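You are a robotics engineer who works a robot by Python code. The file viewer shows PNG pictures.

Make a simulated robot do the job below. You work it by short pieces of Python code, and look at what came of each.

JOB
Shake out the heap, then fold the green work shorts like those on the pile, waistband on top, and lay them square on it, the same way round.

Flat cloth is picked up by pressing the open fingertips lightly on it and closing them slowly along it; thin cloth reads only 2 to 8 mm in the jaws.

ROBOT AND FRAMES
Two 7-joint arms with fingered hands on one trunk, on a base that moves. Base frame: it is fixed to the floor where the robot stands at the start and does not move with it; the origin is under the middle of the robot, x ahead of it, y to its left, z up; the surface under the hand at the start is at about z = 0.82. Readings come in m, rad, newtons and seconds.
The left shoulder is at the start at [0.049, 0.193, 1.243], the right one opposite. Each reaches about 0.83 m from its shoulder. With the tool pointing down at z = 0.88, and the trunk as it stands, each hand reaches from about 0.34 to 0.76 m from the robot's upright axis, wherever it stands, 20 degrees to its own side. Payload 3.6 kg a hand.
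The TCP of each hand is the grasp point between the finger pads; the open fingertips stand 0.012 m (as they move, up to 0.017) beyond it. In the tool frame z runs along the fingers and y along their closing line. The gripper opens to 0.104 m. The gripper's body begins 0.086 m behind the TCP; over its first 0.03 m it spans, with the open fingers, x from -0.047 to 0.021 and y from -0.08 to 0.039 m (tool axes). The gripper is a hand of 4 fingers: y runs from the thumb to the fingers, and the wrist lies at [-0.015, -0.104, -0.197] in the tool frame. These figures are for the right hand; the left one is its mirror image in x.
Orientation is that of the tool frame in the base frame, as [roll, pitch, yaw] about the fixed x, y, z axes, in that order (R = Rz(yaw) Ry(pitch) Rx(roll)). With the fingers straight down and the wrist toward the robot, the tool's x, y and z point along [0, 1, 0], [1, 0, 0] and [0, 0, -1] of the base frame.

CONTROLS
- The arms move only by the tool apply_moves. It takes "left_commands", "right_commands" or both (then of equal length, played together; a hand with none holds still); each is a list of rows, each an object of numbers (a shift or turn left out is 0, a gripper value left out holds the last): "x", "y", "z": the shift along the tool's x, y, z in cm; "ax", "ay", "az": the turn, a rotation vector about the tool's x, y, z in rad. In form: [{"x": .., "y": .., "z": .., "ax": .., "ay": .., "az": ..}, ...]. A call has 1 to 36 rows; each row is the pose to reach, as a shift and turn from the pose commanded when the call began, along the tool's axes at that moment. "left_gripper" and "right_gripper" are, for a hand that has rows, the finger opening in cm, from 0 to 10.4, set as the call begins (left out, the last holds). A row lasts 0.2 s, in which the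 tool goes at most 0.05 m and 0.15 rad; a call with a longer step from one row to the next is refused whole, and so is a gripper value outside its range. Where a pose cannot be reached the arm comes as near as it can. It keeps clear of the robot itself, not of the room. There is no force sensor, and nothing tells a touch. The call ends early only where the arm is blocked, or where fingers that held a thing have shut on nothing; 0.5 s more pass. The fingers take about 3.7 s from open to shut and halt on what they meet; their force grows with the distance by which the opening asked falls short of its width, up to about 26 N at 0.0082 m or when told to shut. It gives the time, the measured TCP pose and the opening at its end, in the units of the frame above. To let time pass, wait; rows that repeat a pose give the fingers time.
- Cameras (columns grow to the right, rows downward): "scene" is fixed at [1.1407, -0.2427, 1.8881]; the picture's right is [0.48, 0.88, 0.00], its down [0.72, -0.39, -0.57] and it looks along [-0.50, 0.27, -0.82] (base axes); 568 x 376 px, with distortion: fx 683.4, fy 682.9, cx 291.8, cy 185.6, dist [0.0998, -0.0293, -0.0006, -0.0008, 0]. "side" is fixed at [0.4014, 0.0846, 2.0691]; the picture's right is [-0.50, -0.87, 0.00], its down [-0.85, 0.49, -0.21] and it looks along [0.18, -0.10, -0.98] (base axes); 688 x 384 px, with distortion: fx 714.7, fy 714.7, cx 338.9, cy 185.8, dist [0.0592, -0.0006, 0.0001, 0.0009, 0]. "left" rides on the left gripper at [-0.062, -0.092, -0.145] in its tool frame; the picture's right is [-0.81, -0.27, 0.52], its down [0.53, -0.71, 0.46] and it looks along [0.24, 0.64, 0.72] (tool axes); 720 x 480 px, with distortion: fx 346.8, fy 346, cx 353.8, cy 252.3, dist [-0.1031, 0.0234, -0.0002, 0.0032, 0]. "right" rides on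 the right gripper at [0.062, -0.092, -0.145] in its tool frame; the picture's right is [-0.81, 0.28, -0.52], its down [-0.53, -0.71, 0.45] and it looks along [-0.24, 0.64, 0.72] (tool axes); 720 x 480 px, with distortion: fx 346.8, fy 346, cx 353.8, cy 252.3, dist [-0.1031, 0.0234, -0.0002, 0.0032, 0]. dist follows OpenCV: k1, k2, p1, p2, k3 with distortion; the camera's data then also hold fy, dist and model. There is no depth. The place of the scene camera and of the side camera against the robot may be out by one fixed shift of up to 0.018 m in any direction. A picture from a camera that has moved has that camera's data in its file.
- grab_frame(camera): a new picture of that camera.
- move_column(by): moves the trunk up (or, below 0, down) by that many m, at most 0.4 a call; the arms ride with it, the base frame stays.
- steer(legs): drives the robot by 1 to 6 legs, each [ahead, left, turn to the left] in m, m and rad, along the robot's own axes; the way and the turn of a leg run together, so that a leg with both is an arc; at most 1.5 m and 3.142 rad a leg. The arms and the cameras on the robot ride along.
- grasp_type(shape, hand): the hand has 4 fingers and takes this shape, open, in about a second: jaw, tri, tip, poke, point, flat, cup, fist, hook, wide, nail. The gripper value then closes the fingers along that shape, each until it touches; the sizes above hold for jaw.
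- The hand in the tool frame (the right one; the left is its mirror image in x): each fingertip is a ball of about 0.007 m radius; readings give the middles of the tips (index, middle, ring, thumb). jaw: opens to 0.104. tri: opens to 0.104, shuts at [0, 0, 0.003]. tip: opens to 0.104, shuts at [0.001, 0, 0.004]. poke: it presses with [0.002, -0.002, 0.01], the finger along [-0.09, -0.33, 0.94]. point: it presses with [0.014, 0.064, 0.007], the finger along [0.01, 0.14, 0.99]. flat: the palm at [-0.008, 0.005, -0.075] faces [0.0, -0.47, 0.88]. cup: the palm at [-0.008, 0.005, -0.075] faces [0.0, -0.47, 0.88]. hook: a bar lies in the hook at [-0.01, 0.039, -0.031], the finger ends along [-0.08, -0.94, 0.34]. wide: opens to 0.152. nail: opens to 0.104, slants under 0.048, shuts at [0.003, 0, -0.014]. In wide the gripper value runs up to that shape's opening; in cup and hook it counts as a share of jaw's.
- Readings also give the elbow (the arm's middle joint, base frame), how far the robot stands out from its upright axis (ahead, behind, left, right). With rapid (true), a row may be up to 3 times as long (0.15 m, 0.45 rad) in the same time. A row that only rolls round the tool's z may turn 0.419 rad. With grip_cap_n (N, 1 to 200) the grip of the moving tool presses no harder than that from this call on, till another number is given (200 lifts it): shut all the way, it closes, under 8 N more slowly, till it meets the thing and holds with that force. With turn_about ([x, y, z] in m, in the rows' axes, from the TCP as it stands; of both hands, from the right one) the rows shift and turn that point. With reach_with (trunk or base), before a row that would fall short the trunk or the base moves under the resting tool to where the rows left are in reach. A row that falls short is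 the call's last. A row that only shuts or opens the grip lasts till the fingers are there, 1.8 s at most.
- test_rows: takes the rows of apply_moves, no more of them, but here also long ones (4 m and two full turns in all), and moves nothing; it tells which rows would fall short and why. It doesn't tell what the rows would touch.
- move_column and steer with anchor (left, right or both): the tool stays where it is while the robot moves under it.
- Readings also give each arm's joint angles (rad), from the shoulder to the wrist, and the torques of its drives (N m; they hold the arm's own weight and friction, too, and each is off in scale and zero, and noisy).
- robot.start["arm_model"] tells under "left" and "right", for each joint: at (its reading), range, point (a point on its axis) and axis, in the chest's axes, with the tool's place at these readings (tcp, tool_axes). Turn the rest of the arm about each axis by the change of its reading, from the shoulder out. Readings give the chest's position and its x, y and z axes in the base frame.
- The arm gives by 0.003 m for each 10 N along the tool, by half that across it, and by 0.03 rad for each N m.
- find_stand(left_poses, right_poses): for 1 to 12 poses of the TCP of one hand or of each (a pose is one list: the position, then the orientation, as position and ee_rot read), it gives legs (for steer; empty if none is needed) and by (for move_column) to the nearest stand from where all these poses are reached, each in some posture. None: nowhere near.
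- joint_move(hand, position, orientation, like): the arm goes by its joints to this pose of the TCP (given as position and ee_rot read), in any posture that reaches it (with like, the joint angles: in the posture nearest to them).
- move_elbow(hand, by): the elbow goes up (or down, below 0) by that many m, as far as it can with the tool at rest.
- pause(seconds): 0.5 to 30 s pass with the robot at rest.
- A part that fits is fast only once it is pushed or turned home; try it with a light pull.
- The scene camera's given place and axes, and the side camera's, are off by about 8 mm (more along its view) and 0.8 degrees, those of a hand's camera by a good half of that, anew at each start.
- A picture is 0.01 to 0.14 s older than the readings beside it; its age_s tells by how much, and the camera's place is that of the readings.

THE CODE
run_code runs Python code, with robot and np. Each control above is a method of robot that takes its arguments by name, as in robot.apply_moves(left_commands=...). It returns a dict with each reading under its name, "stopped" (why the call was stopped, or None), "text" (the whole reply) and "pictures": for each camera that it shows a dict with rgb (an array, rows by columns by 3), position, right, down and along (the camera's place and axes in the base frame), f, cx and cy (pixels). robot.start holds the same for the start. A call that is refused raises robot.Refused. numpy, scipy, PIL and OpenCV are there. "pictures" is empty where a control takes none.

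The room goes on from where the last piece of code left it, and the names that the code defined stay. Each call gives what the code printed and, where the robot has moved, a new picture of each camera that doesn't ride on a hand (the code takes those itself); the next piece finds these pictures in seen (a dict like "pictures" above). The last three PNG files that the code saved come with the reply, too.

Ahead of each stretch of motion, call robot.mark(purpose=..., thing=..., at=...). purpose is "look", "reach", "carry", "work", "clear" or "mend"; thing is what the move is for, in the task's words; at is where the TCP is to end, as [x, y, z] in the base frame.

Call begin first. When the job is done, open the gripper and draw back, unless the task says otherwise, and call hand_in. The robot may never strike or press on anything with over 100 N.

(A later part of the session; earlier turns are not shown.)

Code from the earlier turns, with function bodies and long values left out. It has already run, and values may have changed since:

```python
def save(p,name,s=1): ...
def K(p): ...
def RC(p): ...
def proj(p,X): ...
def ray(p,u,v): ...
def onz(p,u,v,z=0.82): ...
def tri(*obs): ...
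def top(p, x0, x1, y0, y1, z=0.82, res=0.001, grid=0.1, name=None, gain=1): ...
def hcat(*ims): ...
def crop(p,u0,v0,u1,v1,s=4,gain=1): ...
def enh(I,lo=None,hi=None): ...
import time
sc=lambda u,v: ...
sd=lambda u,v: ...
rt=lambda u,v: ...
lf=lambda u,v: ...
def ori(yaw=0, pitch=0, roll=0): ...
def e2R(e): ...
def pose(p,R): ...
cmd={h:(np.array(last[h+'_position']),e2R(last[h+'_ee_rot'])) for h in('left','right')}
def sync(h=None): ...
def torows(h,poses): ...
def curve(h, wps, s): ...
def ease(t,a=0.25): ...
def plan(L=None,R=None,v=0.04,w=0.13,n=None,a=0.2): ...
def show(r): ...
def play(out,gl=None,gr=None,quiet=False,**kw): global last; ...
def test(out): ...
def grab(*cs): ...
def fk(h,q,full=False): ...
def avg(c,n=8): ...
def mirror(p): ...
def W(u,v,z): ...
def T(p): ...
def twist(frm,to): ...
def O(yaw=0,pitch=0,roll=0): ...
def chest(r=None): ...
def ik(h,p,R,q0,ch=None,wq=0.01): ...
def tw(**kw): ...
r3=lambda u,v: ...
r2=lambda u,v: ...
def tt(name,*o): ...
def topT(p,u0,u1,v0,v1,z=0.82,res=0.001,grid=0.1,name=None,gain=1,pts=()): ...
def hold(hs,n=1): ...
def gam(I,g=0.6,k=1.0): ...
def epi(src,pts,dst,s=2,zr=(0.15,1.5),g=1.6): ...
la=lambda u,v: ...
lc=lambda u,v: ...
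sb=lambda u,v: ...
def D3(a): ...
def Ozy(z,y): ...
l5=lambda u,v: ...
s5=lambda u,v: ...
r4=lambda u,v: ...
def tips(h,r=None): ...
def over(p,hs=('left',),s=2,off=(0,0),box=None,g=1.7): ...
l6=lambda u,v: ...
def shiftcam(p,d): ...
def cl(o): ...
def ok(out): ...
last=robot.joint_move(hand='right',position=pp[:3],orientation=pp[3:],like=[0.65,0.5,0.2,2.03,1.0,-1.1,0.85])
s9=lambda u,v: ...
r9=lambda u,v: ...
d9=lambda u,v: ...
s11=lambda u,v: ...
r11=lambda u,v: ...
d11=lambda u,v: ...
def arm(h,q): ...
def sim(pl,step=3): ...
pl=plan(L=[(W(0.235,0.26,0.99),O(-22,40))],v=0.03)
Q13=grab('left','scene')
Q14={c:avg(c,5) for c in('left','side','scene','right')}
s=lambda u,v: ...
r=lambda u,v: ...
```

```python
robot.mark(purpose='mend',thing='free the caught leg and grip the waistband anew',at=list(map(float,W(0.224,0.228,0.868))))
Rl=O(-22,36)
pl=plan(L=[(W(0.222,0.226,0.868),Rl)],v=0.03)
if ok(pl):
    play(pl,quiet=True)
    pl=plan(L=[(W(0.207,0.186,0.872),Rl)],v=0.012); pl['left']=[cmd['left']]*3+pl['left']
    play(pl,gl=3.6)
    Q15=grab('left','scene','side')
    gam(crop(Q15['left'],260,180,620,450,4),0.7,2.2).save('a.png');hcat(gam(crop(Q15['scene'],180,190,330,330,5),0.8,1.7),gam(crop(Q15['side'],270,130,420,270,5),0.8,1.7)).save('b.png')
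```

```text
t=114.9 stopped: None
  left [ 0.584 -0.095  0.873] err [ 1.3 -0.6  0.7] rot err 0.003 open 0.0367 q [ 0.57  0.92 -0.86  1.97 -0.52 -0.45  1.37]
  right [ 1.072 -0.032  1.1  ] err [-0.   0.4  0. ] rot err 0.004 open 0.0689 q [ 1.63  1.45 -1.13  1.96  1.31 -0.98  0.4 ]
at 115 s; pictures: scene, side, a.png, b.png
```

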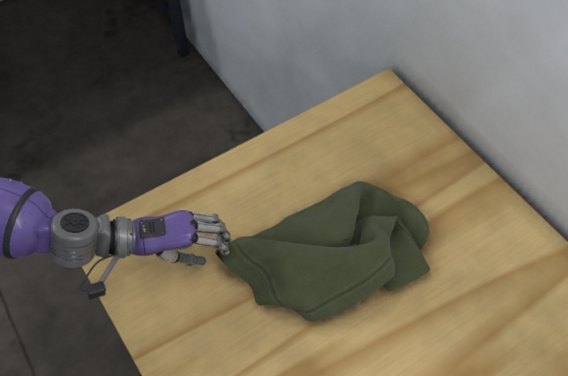

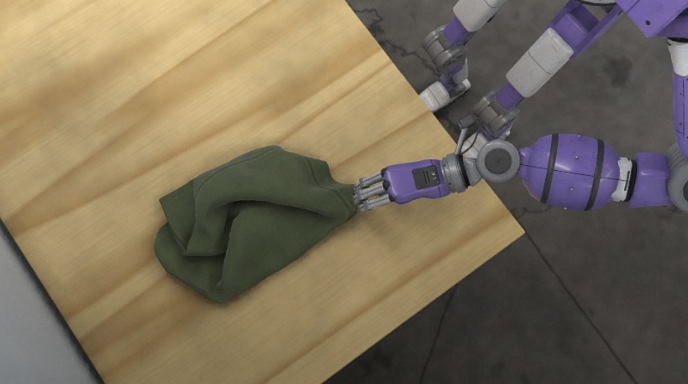

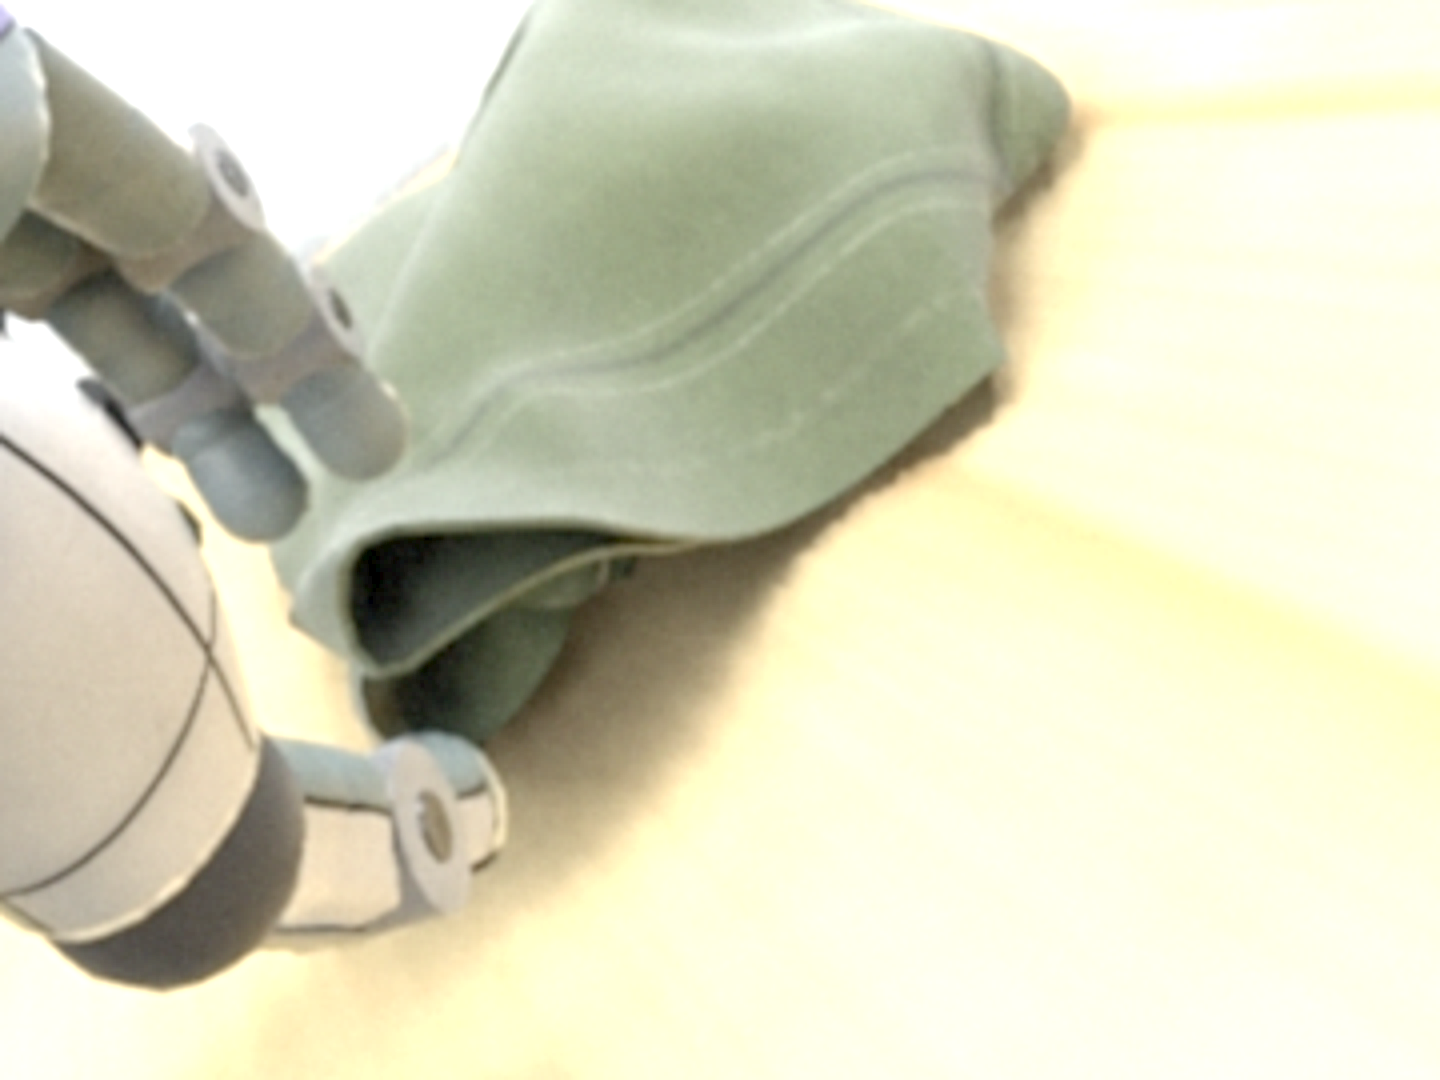

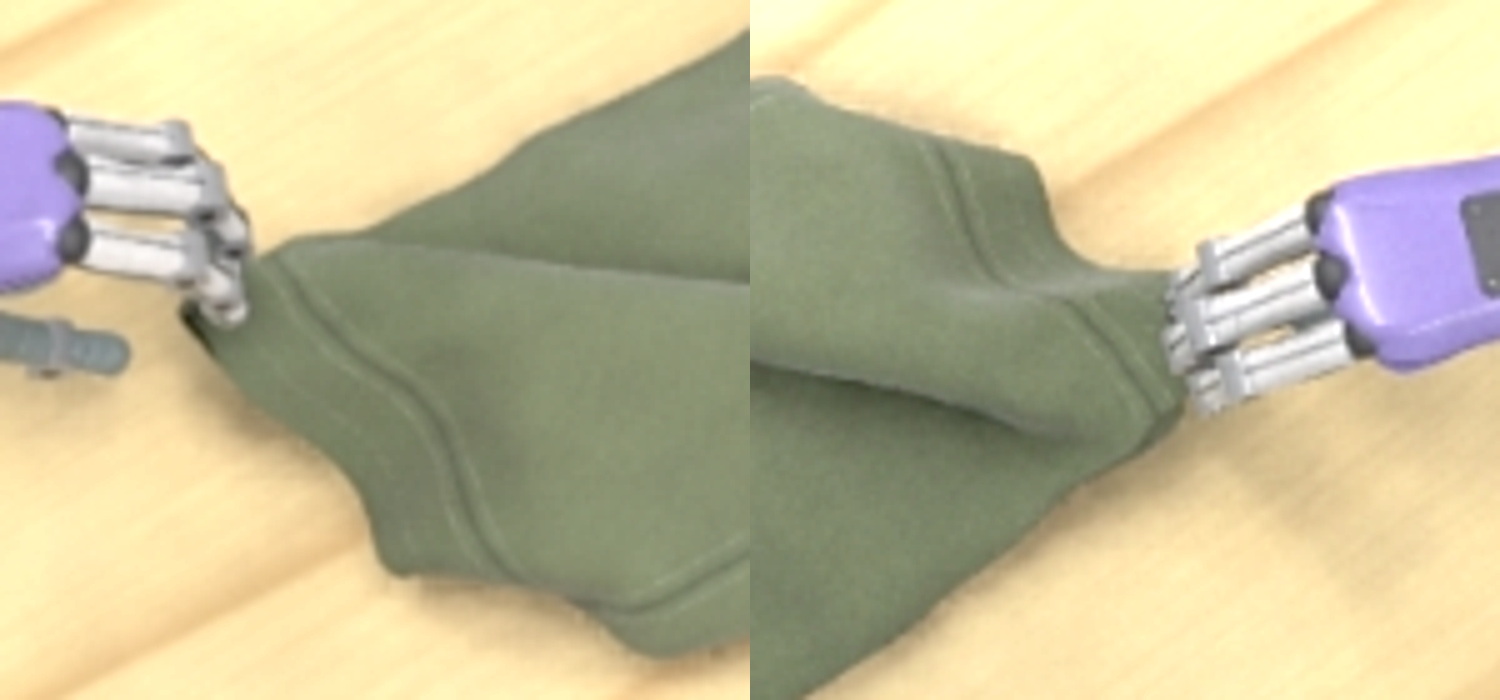

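```python
dL=np.array([0.001,-0.0072,0])
l15=lambda u,v:(shiftcam(Q15['left'],dL),260+u/4-0.375,180+v/4-0.375)
s15=lambda u,v:(Q15['scene'],180+u/5-0.4,190+v/5-0.4)
tt('loop low corner',l15(380,672),s15(183,315))
tt('band kink',l15(1003,362),s15(392,573))
tt('junction',l15(995,172),s15(605,603))
print([T(p) for p in tips('left')], T(Q15['left']['position']))
for nm,(u,v) in dict(low=(380,672),top=(360,545),front=(480,523),back=(480,610),meet=(650,545),bump=(560,605),hemL=(356,700),hemR=(565,650),hemB=(490,738),side=(292,618)).items():
    o=l15(u,v);d=ray(*o); print(nm,[T(o[0]['position']+t*d) for t in(0.19,0.21,0.23,0.25,0.27)])
```

```text
loop low corner [0.203 0.196 0.859] [1.1 1.1]
band kink [0.312 0.21  0.827] [3.1 3.1]
junction [0.361 0.263 0.829] [2.5 2.5]
[array([0.222, 0.203, 0.885]), array([0.207, 0.21 , 0.884]), array([0.191, 0.213, 0.887]), array([0.201, 0.167, 0.855])] [0.207 0.014 0.936]
low [array([0.205, 0.187, 0.863]), array([0.204, 0.206, 0.854]), array([0.203, 0.224, 0.846]), array([0.202, 0.242, 0.838]), array([0.202, 0.26 , 0.83 ])]
top [array([0.213, 0.193, 0.876]), array([0.213, 0.212, 0.87 ]), array([0.213, 0.231, 0.863]), array([0.213, 0.25 , 0.856]), array([0.214, 0.268, 0.849])]
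front [array([0.228, 0.19 , 0.869]), array([0.229, 0.208, 0.862]), array([0.231, 0.227, 0.854]), array([0.233, 0.245, 0.847]), array([0.234, 0.264, 0.839])]
back [array([0.22 , 0.187, 0.861]), array([0.221, 0.205, 0.853]), array([0.222, 0.223, 0.844]), array([0.223, 0.241, 0.836]), array([0.224, 0.259, 0.827])]
meet [array([0.243, 0.181, 0.855]), array([0.246, 0.199, 0.846]), array([0.25 , 0.216, 0.837]), array([0.253, 0.234, 0.828]), array([0.256, 0.251, 0.819])]
bump [array([0.229, 0.183, 0.856]), array([0.231, 0.201, 0.847]), array([0.233, 0.219, 0.838]), array([0.234, 0.237, 0.829]), array([0.236, 0.254, 0.82 ])]
hemL [array([0.2  , 0.187, 0.862]), array([0.199, 0.205, 0.854]), array([0.197, 0.223, 0.845]), array([0.196, 0.241, 0.837]), array([0.195, 0.259, 0.829])]
hemR [array([0.226, 0.181, 0.851]), array([0.227, 0.199, 0.842]), array([0.229, 0.216, 0.832]), array([0.23 , 0.234, 0.823]), array([0.231, 0.252, 0.813])]
hemB [array([0.211, 0.181, 0.849]), array([0.211, 0.198, 0.839]), array([0.21 , 0.215, 0.829]), array([0.21 , 0.233, 0.819]), array([0.21, 0.25, 0.81])]
side [array([0.2  , 0.192, 0.875]), array([0.199, 0.211, 0.868]), array([0.197, 0.23 , 0.861]), array([0.196, 0.248, 0.854]), array([0.195, 0.267, 0.847])]
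at 115 s; pictures: none, as the robot has not moved
```

```python
Rl=O(-14,44)
th=np.array(last['left_fingertips'][3])
p1=W(0.212,0.185,0.843)-Rl@th; p2=W(0.215,0.211,0.844)-Rl@th
print(T(p2), 'cam z',(p2+Rl@np.array([-0.062,-0.092,-0.145]))[2],'wrist',T(p2+Rl@np.array([0.015,-0.104,-0.197])),'thumb base',(p2+Rl@np.array([0,-0.08,-0.086]))[2])
pl=plan(L=[(p1,Rl),(p2,Rl)],v=0.012,w=0.06)
if ok(pl):
    play(pl)
    Q16=grab('left','scene')
    gam(crop(Q16['left'],260,180,620,450,4),0.6,2.5).save('a.png');gam(crop(Q16['scene'],180,190,330,330,6),0.8,1.7).save('b.png')
```

```text
[0.219 0.227 0.864] cam z 0.9043965679167371 wrist [0.153 0.026 0.933] thumb base 0.8702914201422646
t=116.6 stopped: None
  left [ 0.592 -0.052  0.864] err [ 1.8 -0.6  0.1] rot err 0.005 open 0.0367 q [ 0.49  0.65 -0.71  1.8  -0.86 -0.45  1.5 ]
  right [ 1.072 -0.032  1.1  ] err [-0.   0.4  0. ] rot err 0.004 open 0.0689 q [ 1.63  1.45 -1.13  1.96  1.31 -0.98  0.4 ]
at 117 s; pictures: scene, side, a.png, b.png
```

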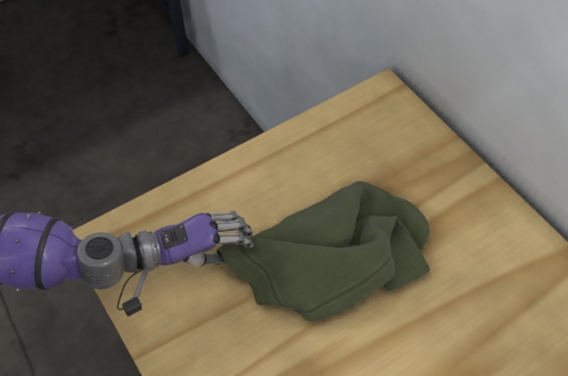

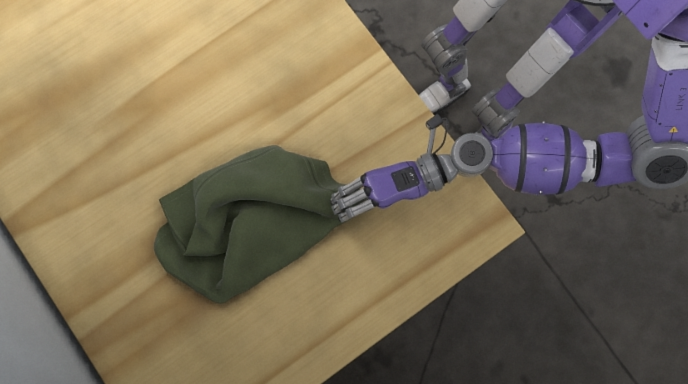

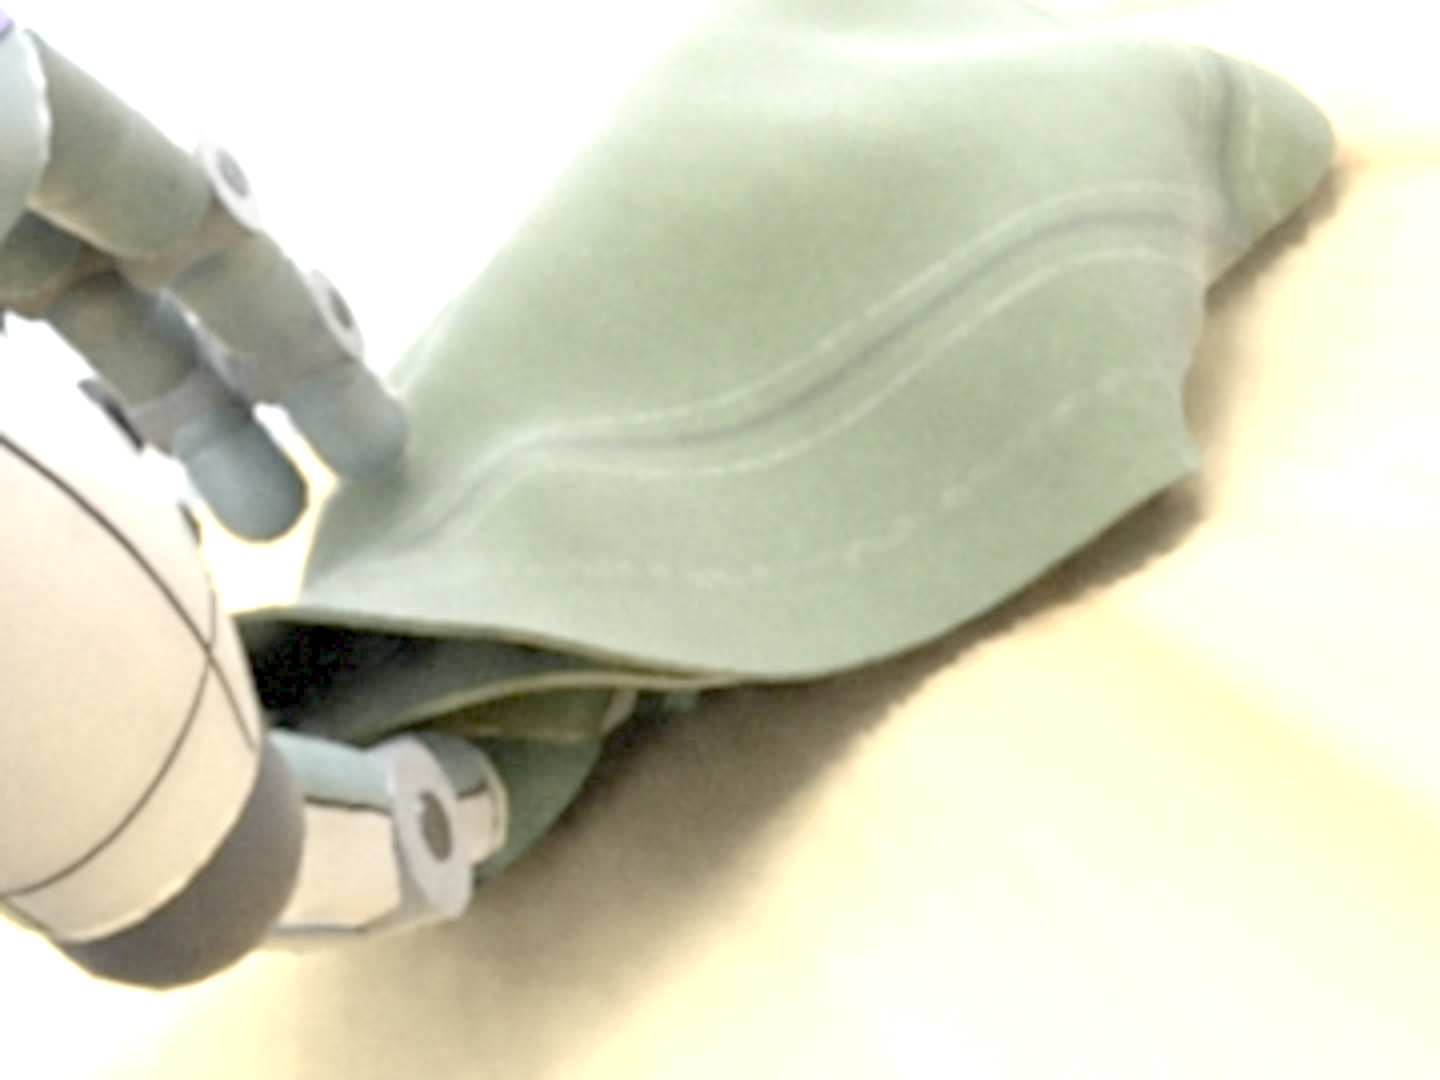

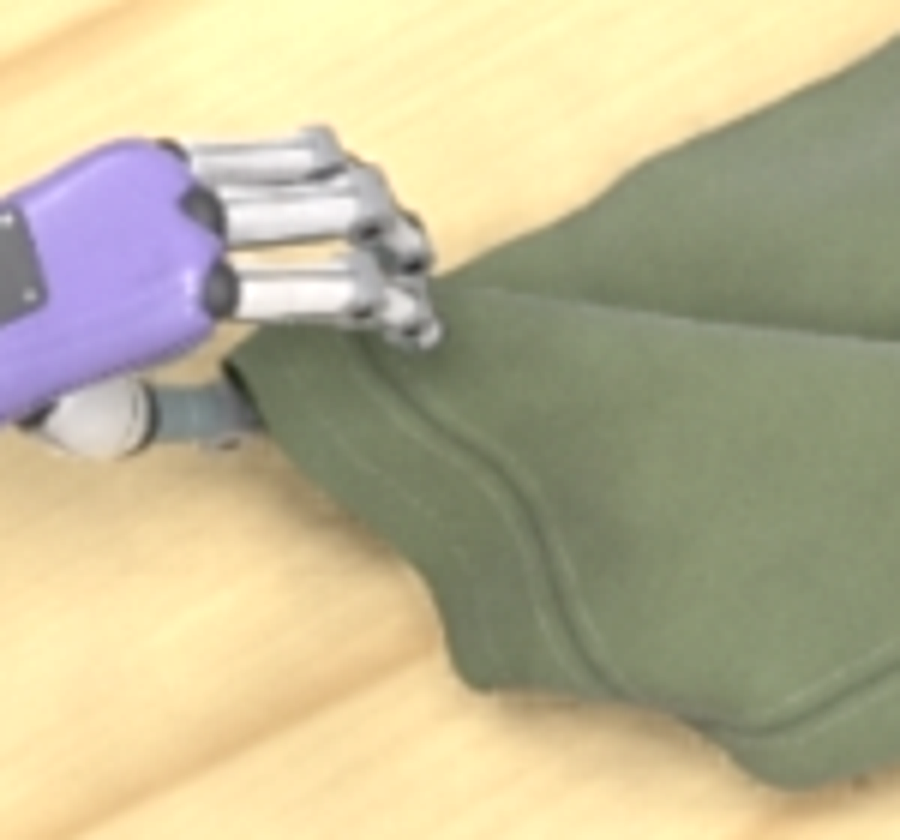

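```python
p3=W(0.213,0.209,0.868)-Rl@np.array([0,-0.0095,0.003])
print(T(p3))
pl=plan(L=[(p3,Rl)],n=5,a=0.05); pl['left']+=[pl['left'][-1]]*3
play(pl,gl=0); print(last['left_fingertips'])
Q16=grab('left'); gam(crop(Q16['left'],260,180,620,450,4),0.6,2.5).save('a.png')
play(plan(L=[(W(0.22,0.225,0.945),Rl)],v=0.025))
Q17=grab('left'); gam(crop(Q17['left'],260,210,620,480,4),0.6,2.5).save('b.png')
```

```text
[0.214 0.214 0.877]
t=118.7 stopped: None
  left [ 0.588 -0.066  0.877] err [ 1.3 -0.2  0. ] rot err 0.004 open 0.0 q [ 0.46  0.71 -0.71  1.88 -0.82 -0.48  1.48]
  right [ 1.072 -0.032  1.1  ] err [-0.   0.4  0. ] rot err 0.004 open 0.0689 q [ 1.63  1.45 -1.13  1.96  1.31 -0.98  0.4 ]
[[-0.0057, 0.0052, 0.005], [0.0114, 0.0021, 0.0048], [0.0268, 0.0001, 0.0008], [0.0, -0.0101, 0.0039]]
t=120.4 stopped: None
  left [ 0.593 -0.054  0.945] err [ 1.4 -0.2 -0.3] rot err 0.004 open 0.0 q [ 0.63  0.81 -0.79  2.05 -0.52 -0.65  1.31]
  right [ 1.072 -0.032  1.1  ] err [-0.   0.5 -0.1] rot err 0.004 open 0.0689 q [ 1.63  1.45 -1.13  1.96  1.31 -0.98  0.4 ]
at 120 s; pictures: scene, side, a.png, b.png
```

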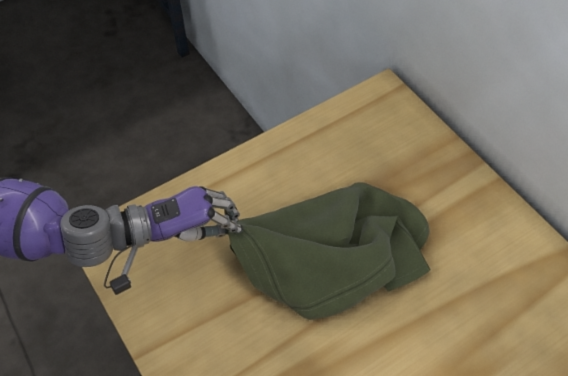

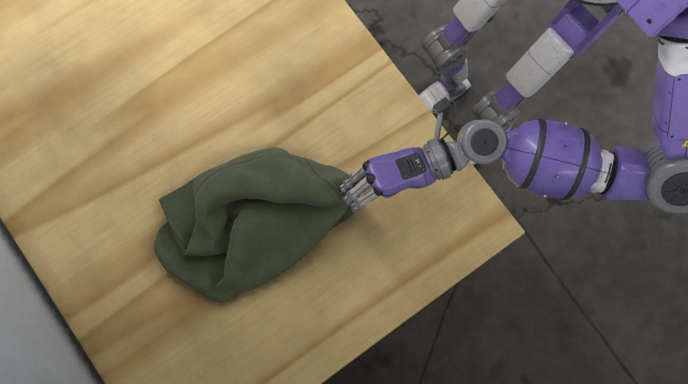

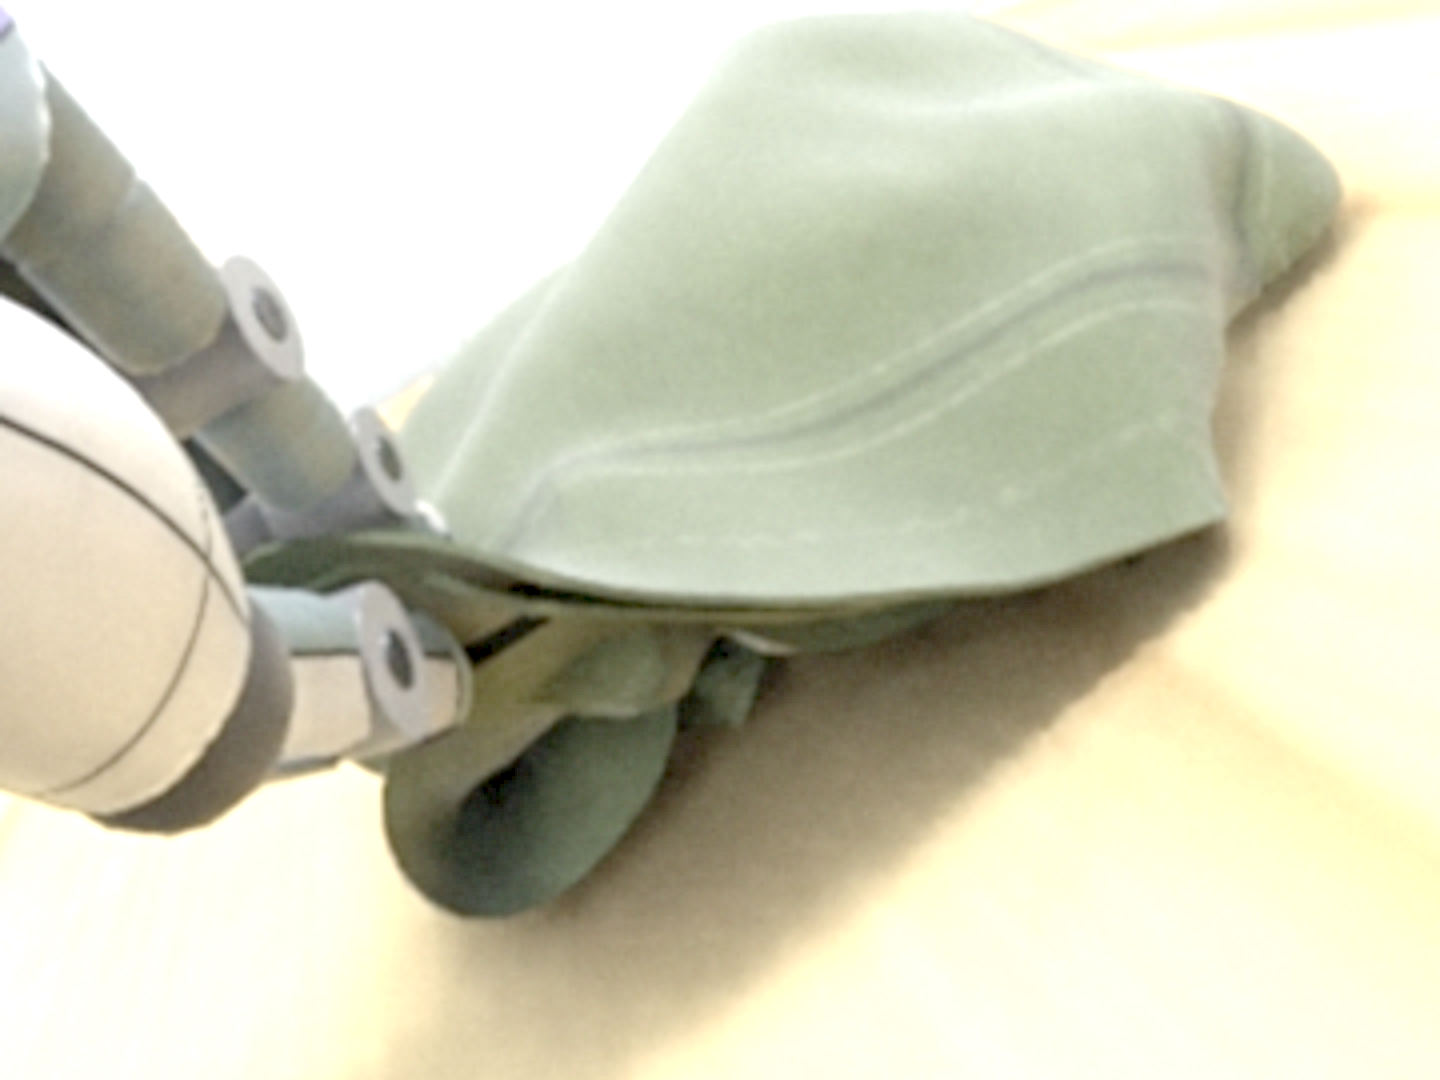

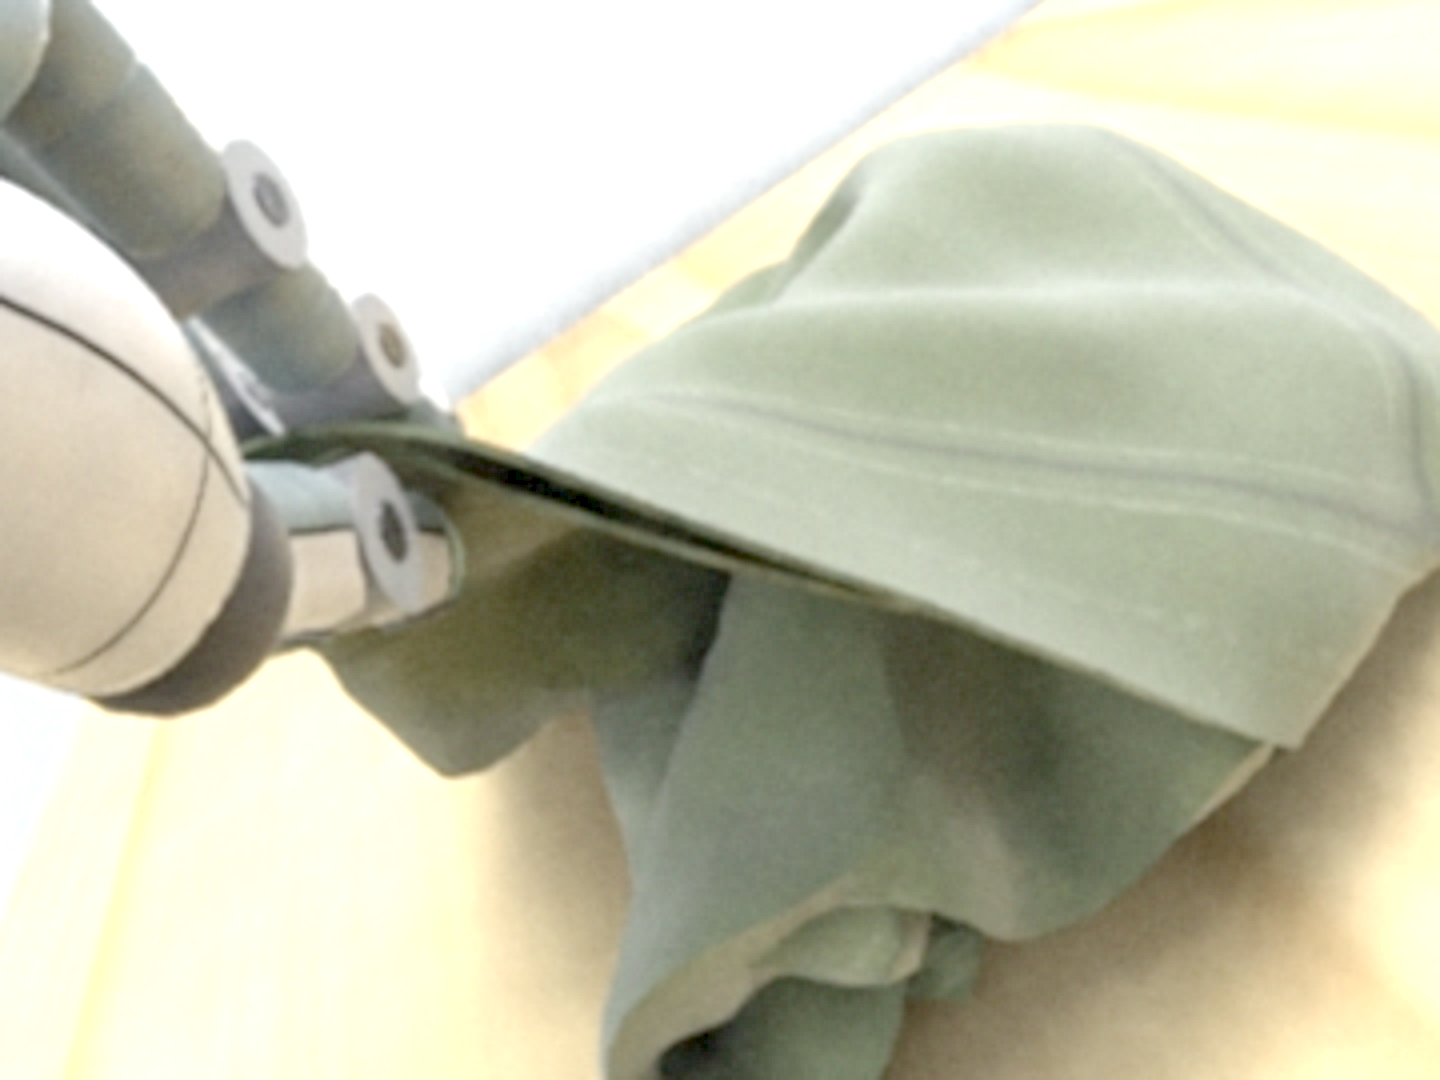

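```python
RR=Ozy((-0.66,0.72,-0.2),(0.74,0.67,0.0))
Lw=[(W(0.25,0.32,1.15),O(-16,42)),(W(0.27,0.38,1.38),O(-18,45)),(W(0.27,0.38,1.56),O(-20,50))]
Rw=[(W(0.68,0.21,1.10),O(10,12,5)),(W(0.60,0.22,1.11),O(10,35,40)),(W(0.50,0.22,1.13),RR)]
pl=plan(L=Lw,R=Rw,v=0.04,w=0.13); sim(pl,4)
if ok(pl):
    robot.mark(purpose='work',thing='shake out the heap: hang the shorts from one side of the waistband',at=list(map(float,Lw[-1][0])))
    play(pl); time.sleep(2)
    Q18=grab('left','right','scene','side')
    gam(crop(Q18['right'],0,0,720,480,2),0.7,2.2).save('a.png');gam(crop(Q18['scene'],220,0,460,290,4),0.8,1.7).save('b.png')
```

```text
0  l [0.221 0.227 0.949] q[ 0.6  0.8 -0.8  2.1 -0.5 -0.7  1.3] e0.000 r [0.7 0.2 1.1] q[ 1.6  1.5 -1.1  2.   1.3 -1.   0.4] e0.000
4  l [0.235 0.274 1.039] q[ 1.   0.8 -0.9  2.1 -0.1 -0.8  1.1] e0.000 r [0.695 0.205 1.1  ] q[ 1.6  1.5 -1.1  2.   1.3 -0.9  0.4] e0.000
8  l [0.254 0.332 1.184] q[ 1.4  0.7 -0.9  1.9  0.4 -1.   0.8] e0.000 r [0.673 0.211 1.1  ] q[ 1.6  1.5 -1.1  2.   1.3 -0.8  0.5] e0.000
12  l [0.269 0.377 1.341] q[ 1.8  0.5 -0.8  1.6  0.7 -1.   0.6] e0.000 r [0.617 0.218 1.107] q[ 1.4  1.5 -1.2  2.1  0.8 -0.3  1.4] e0.000
16  l [0.27  0.38  1.466] q[ 2.1  0.4 -0.8  1.2  0.8 -1.   0.4] e0.000 r [0.558 0.222 1.117] q[ 1.   1.4 -0.9  2.3 -0.  -0.6  2.5] e0.000
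20  l [0.27 0.38 1.55] q[ 2.3  0.3 -0.8  0.9  0.9 -1.   0.2] e0.000 r [0.507 0.22  1.128] q[ 1.   1.1 -0.8  2.4 -0.1 -1.1  2.7] e0.000
22  l [0.27 0.38 1.56] q[ 2.3  0.2 -0.8  0.9  0.9 -1.   0.2] e0.000 r [0.5  0.22 1.13] q[ 1.   1.  -0.8  2.4 -0.1 -1.1  2.7] e0.000
t=125.4 stopped: None
  left [0.627 0.104 1.56 ] err [ 0.4 -0.6  0.2] rot err 0.007 open 0.0 q [ 2.34  0.26 -0.78  0.86  0.96 -1.    0.19]
  right [ 0.871 -0.033  1.13 ] err [ 0.4 -0.5  0.1] rot err 0.006 open 0.0689 q [ 1.05  1.09 -0.95  2.4  -0.14 -1.11  2.78]
at 128 s; pictures: scene, side, a.png, b.png
```

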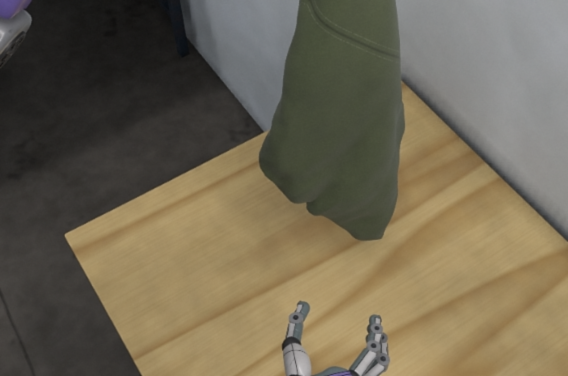

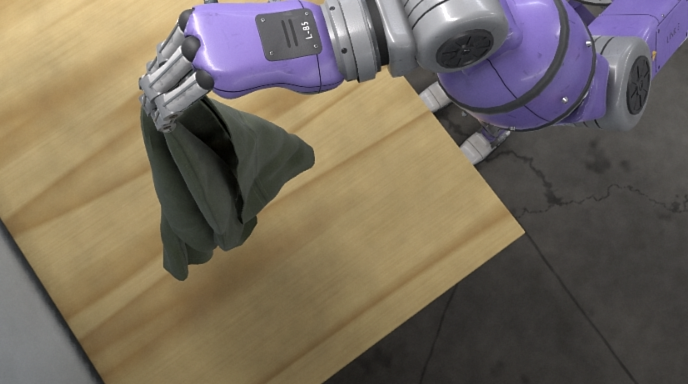

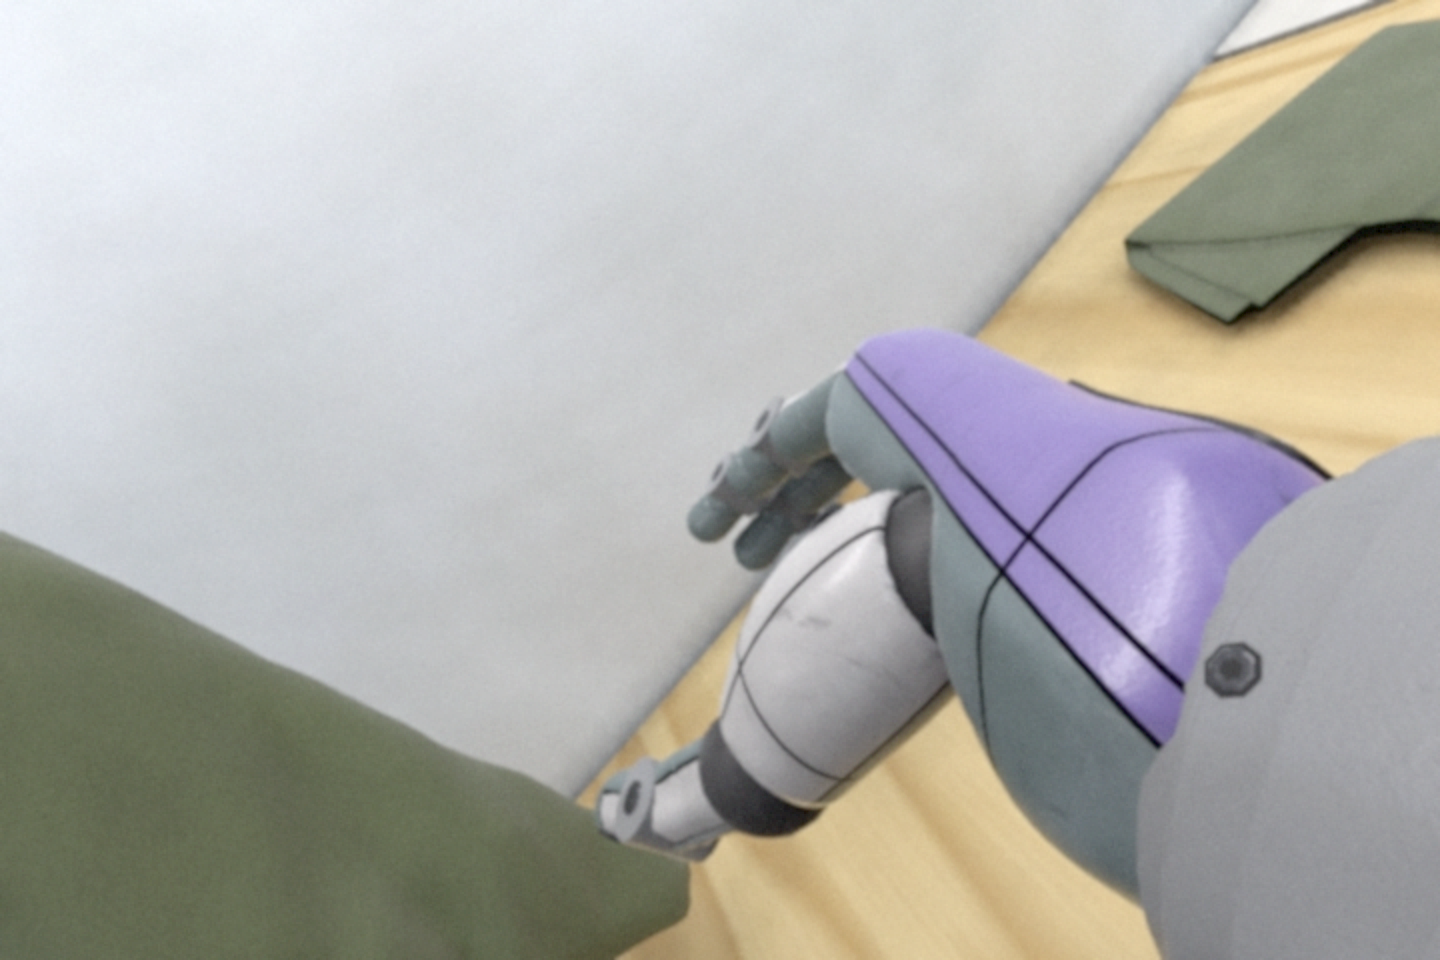

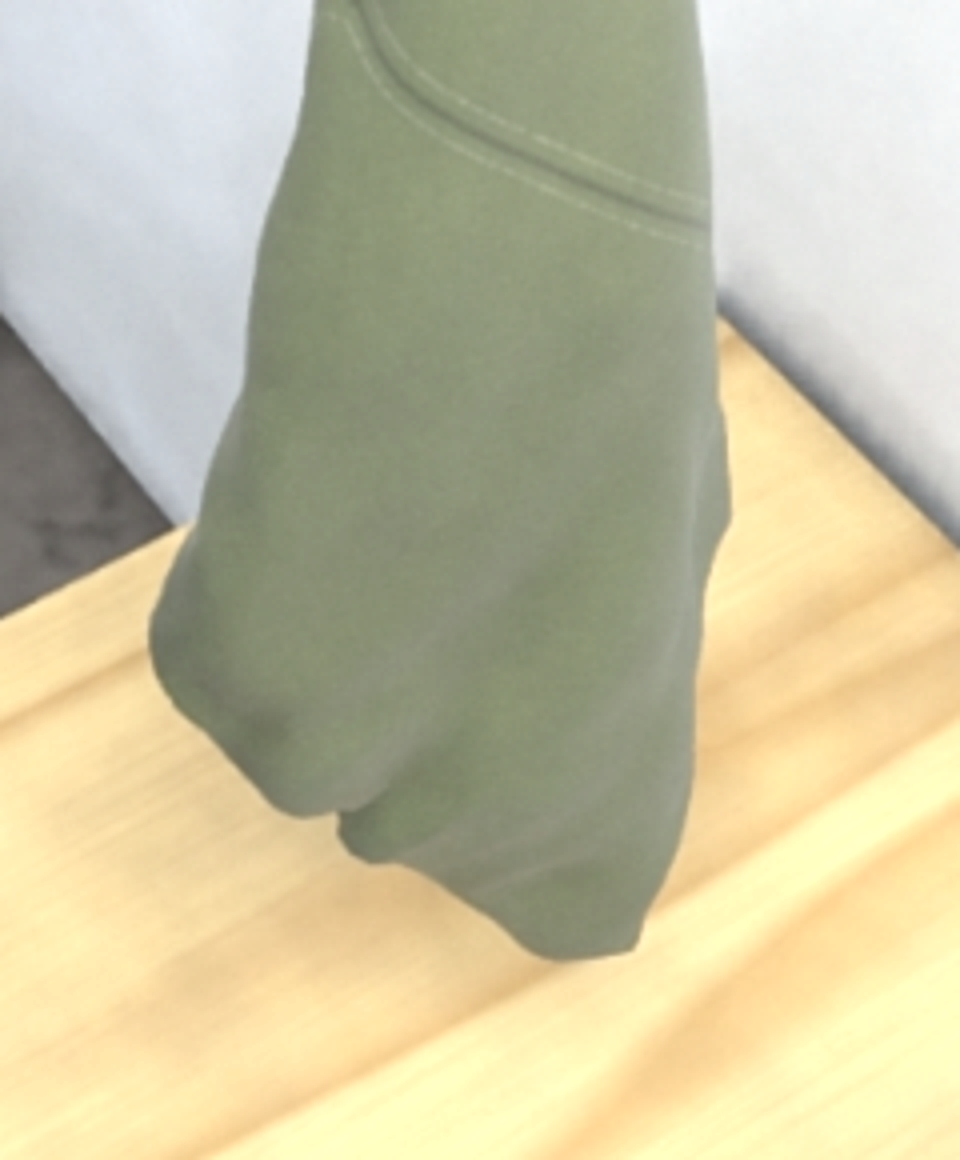

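```python
Q18=grab('left','right','scene','side')
gam(crop(Q18['side'],130,70,330,290,6),0.6,2.2).save('a.png');gam(crop(Q18['left'],200,200,720,480,3),0.7,2.2).save('b.png')
```

```text
at 130 s; pictures: a.png, b.png
```

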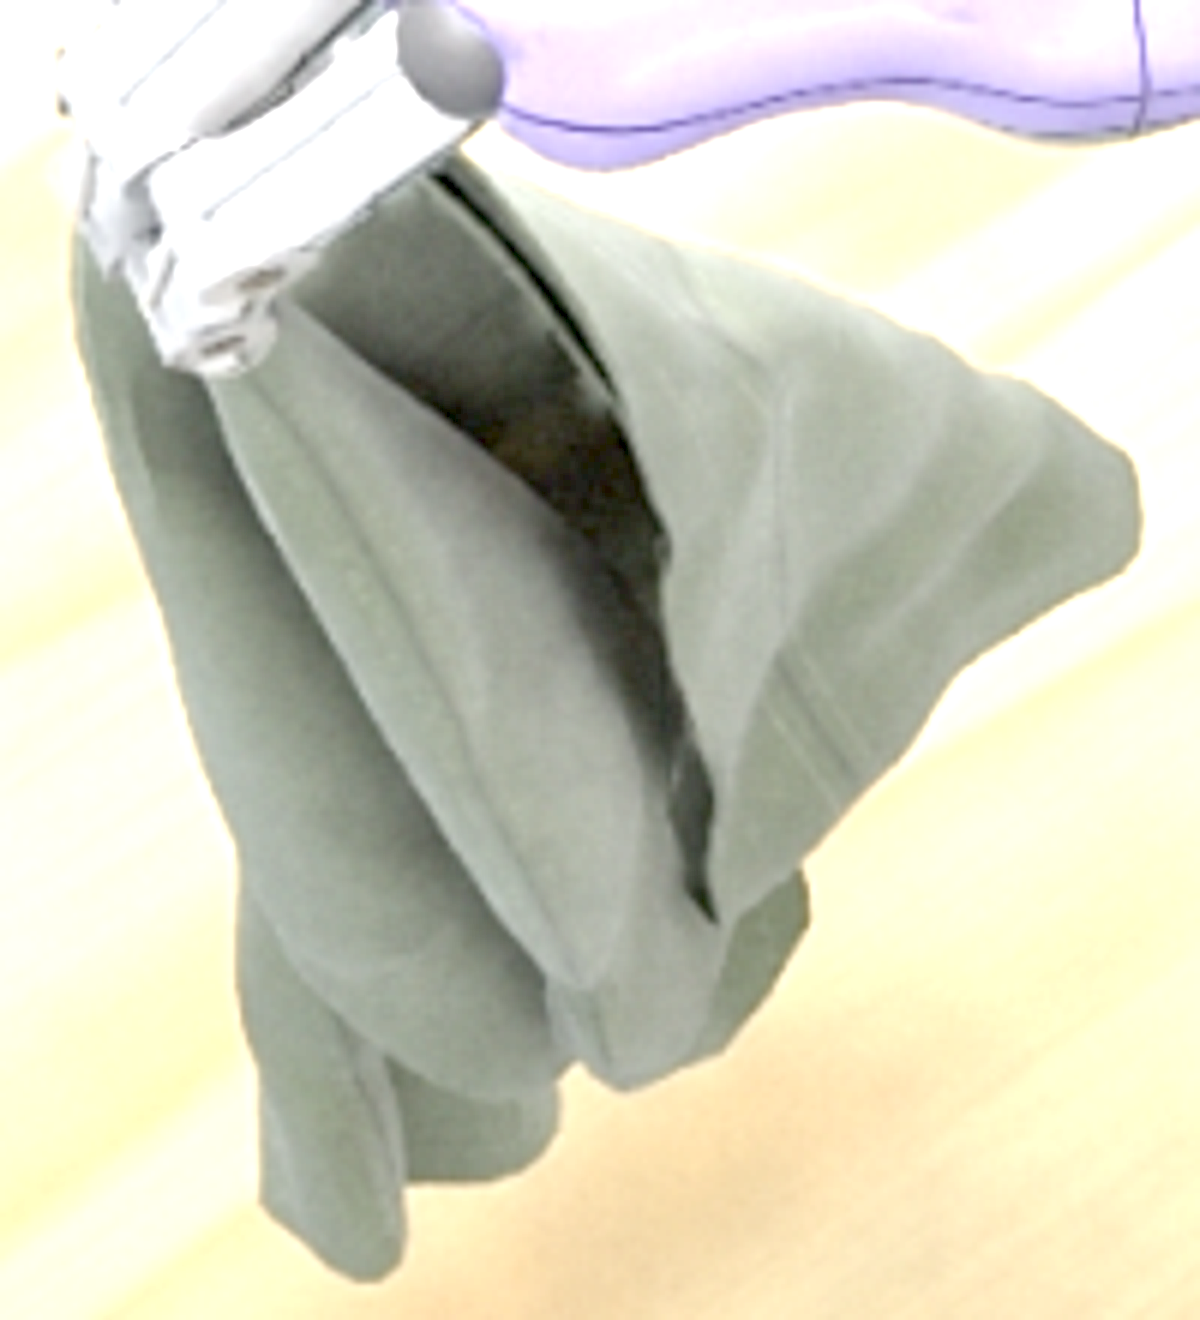

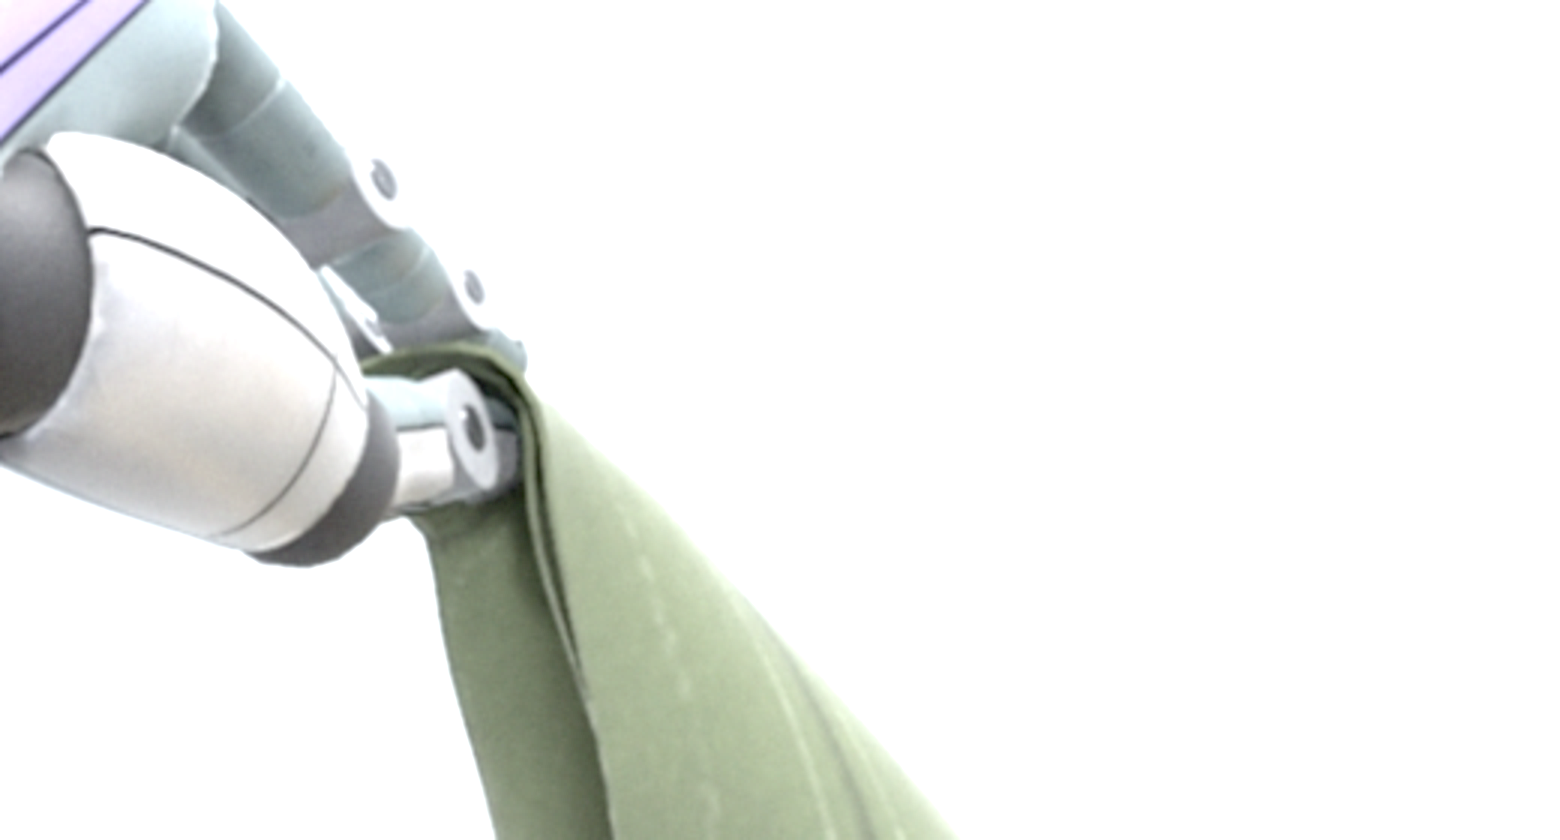

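```python
RL=Ozy((-0.42,0.8,-0.42),(0.86,0.5,0.1))
RR=Ozy((-0.8,0.58,-0.12),(0.58,0.8,0.0))
pl=plan(L=[(W(0.25,0.43,1.53),RL)],R=[(W(0.45,0.23,1.12),RR)],v=0.03,w=0.11); sim(pl,4)
if ok(pl):
    robot.mark(purpose='reach',thing='other side of the waistband',at=list(map(float,W(0.28,0.38,1.17))))
    play(pl); time.sleep(2.5)
    Q19=grab('left','right','scene','side')
    gam(crop(Q19['right'],0,0,720,480,2),0.7,2.2).save('a.png');gam(crop(Q19['scene'],250,0,490,290,4),0.8,1.7).save('b.png');gam(crop(Q19['side'],90,90,310,320,5),0.6,2.2).save('c.png')
```

```text
0  l [0.27  0.381 1.56 ] q[ 2.3  0.3 -0.8  0.8  1.  -1.   0.2] e0.000 r [0.499 0.22  1.13 ] q[ 1.1  1.1 -1.   2.4 -0.1 -1.1  2.8] e0.000
4  l [0.264 0.396 1.55 ] q[ 2.4  0.2 -0.8  0.6  1.  -1.  -0.3] e0.000 r [0.484 0.223 1.127] q[ 1.   1.1 -1.   2.4 -0.2 -1.   2.8] e0.000
8  l [0.256 0.414 1.54 ] q[ 2.6 -0.  -0.8  0.2  1.  -1.  -0.9] e0.003 r [0.466 0.227 1.123] q[ 1.   1.  -1.   2.3 -0.2 -0.9  2.8] e0.000
12  l [0.25  0.429 1.53 ] q[ 2.5 -0.1 -0.9  0.2  1.  -1.  -1.1] e0.010 r [0.451 0.23  1.12 ] q[ 1.   1.  -1.   2.3 -0.2 -0.8  2.8] e0.000
13  l [0.25 0.43 1.53] q[ 2.5 -0.1 -0.9  0.2  1.  -1.  -1.1] e0.010 r [0.45 0.23 1.12] q[ 1.   1.  -1.   2.3 -0.2 -0.8  2.8] e0.000
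left hand would fall short: row 9, 10, 11, 12, 13, 14 (row 9: the arm is stretched; short by 0.004 m and 0.052 rad; no clear posture reaches the last pose from here; it does with the base 0.1 m ahead and 0.0 to the left; it does with the tool turned by [0.419, 0.297, 0.052] rad about the base axes; with reach_with the robot looks for a place from which the rows are in reach)
left fingertips at the last pose, as now bent (base frame): [[0.605, 0.157, 1.522], [0.596, 0.16, 1.54], [0.592, 0.161, 1.554], [0.592, 0.15, 1.528]]
right fingertips at the last pose, as now bent (base frame): [[0.837, 0.
at 130 s; pictures: scene, side
```

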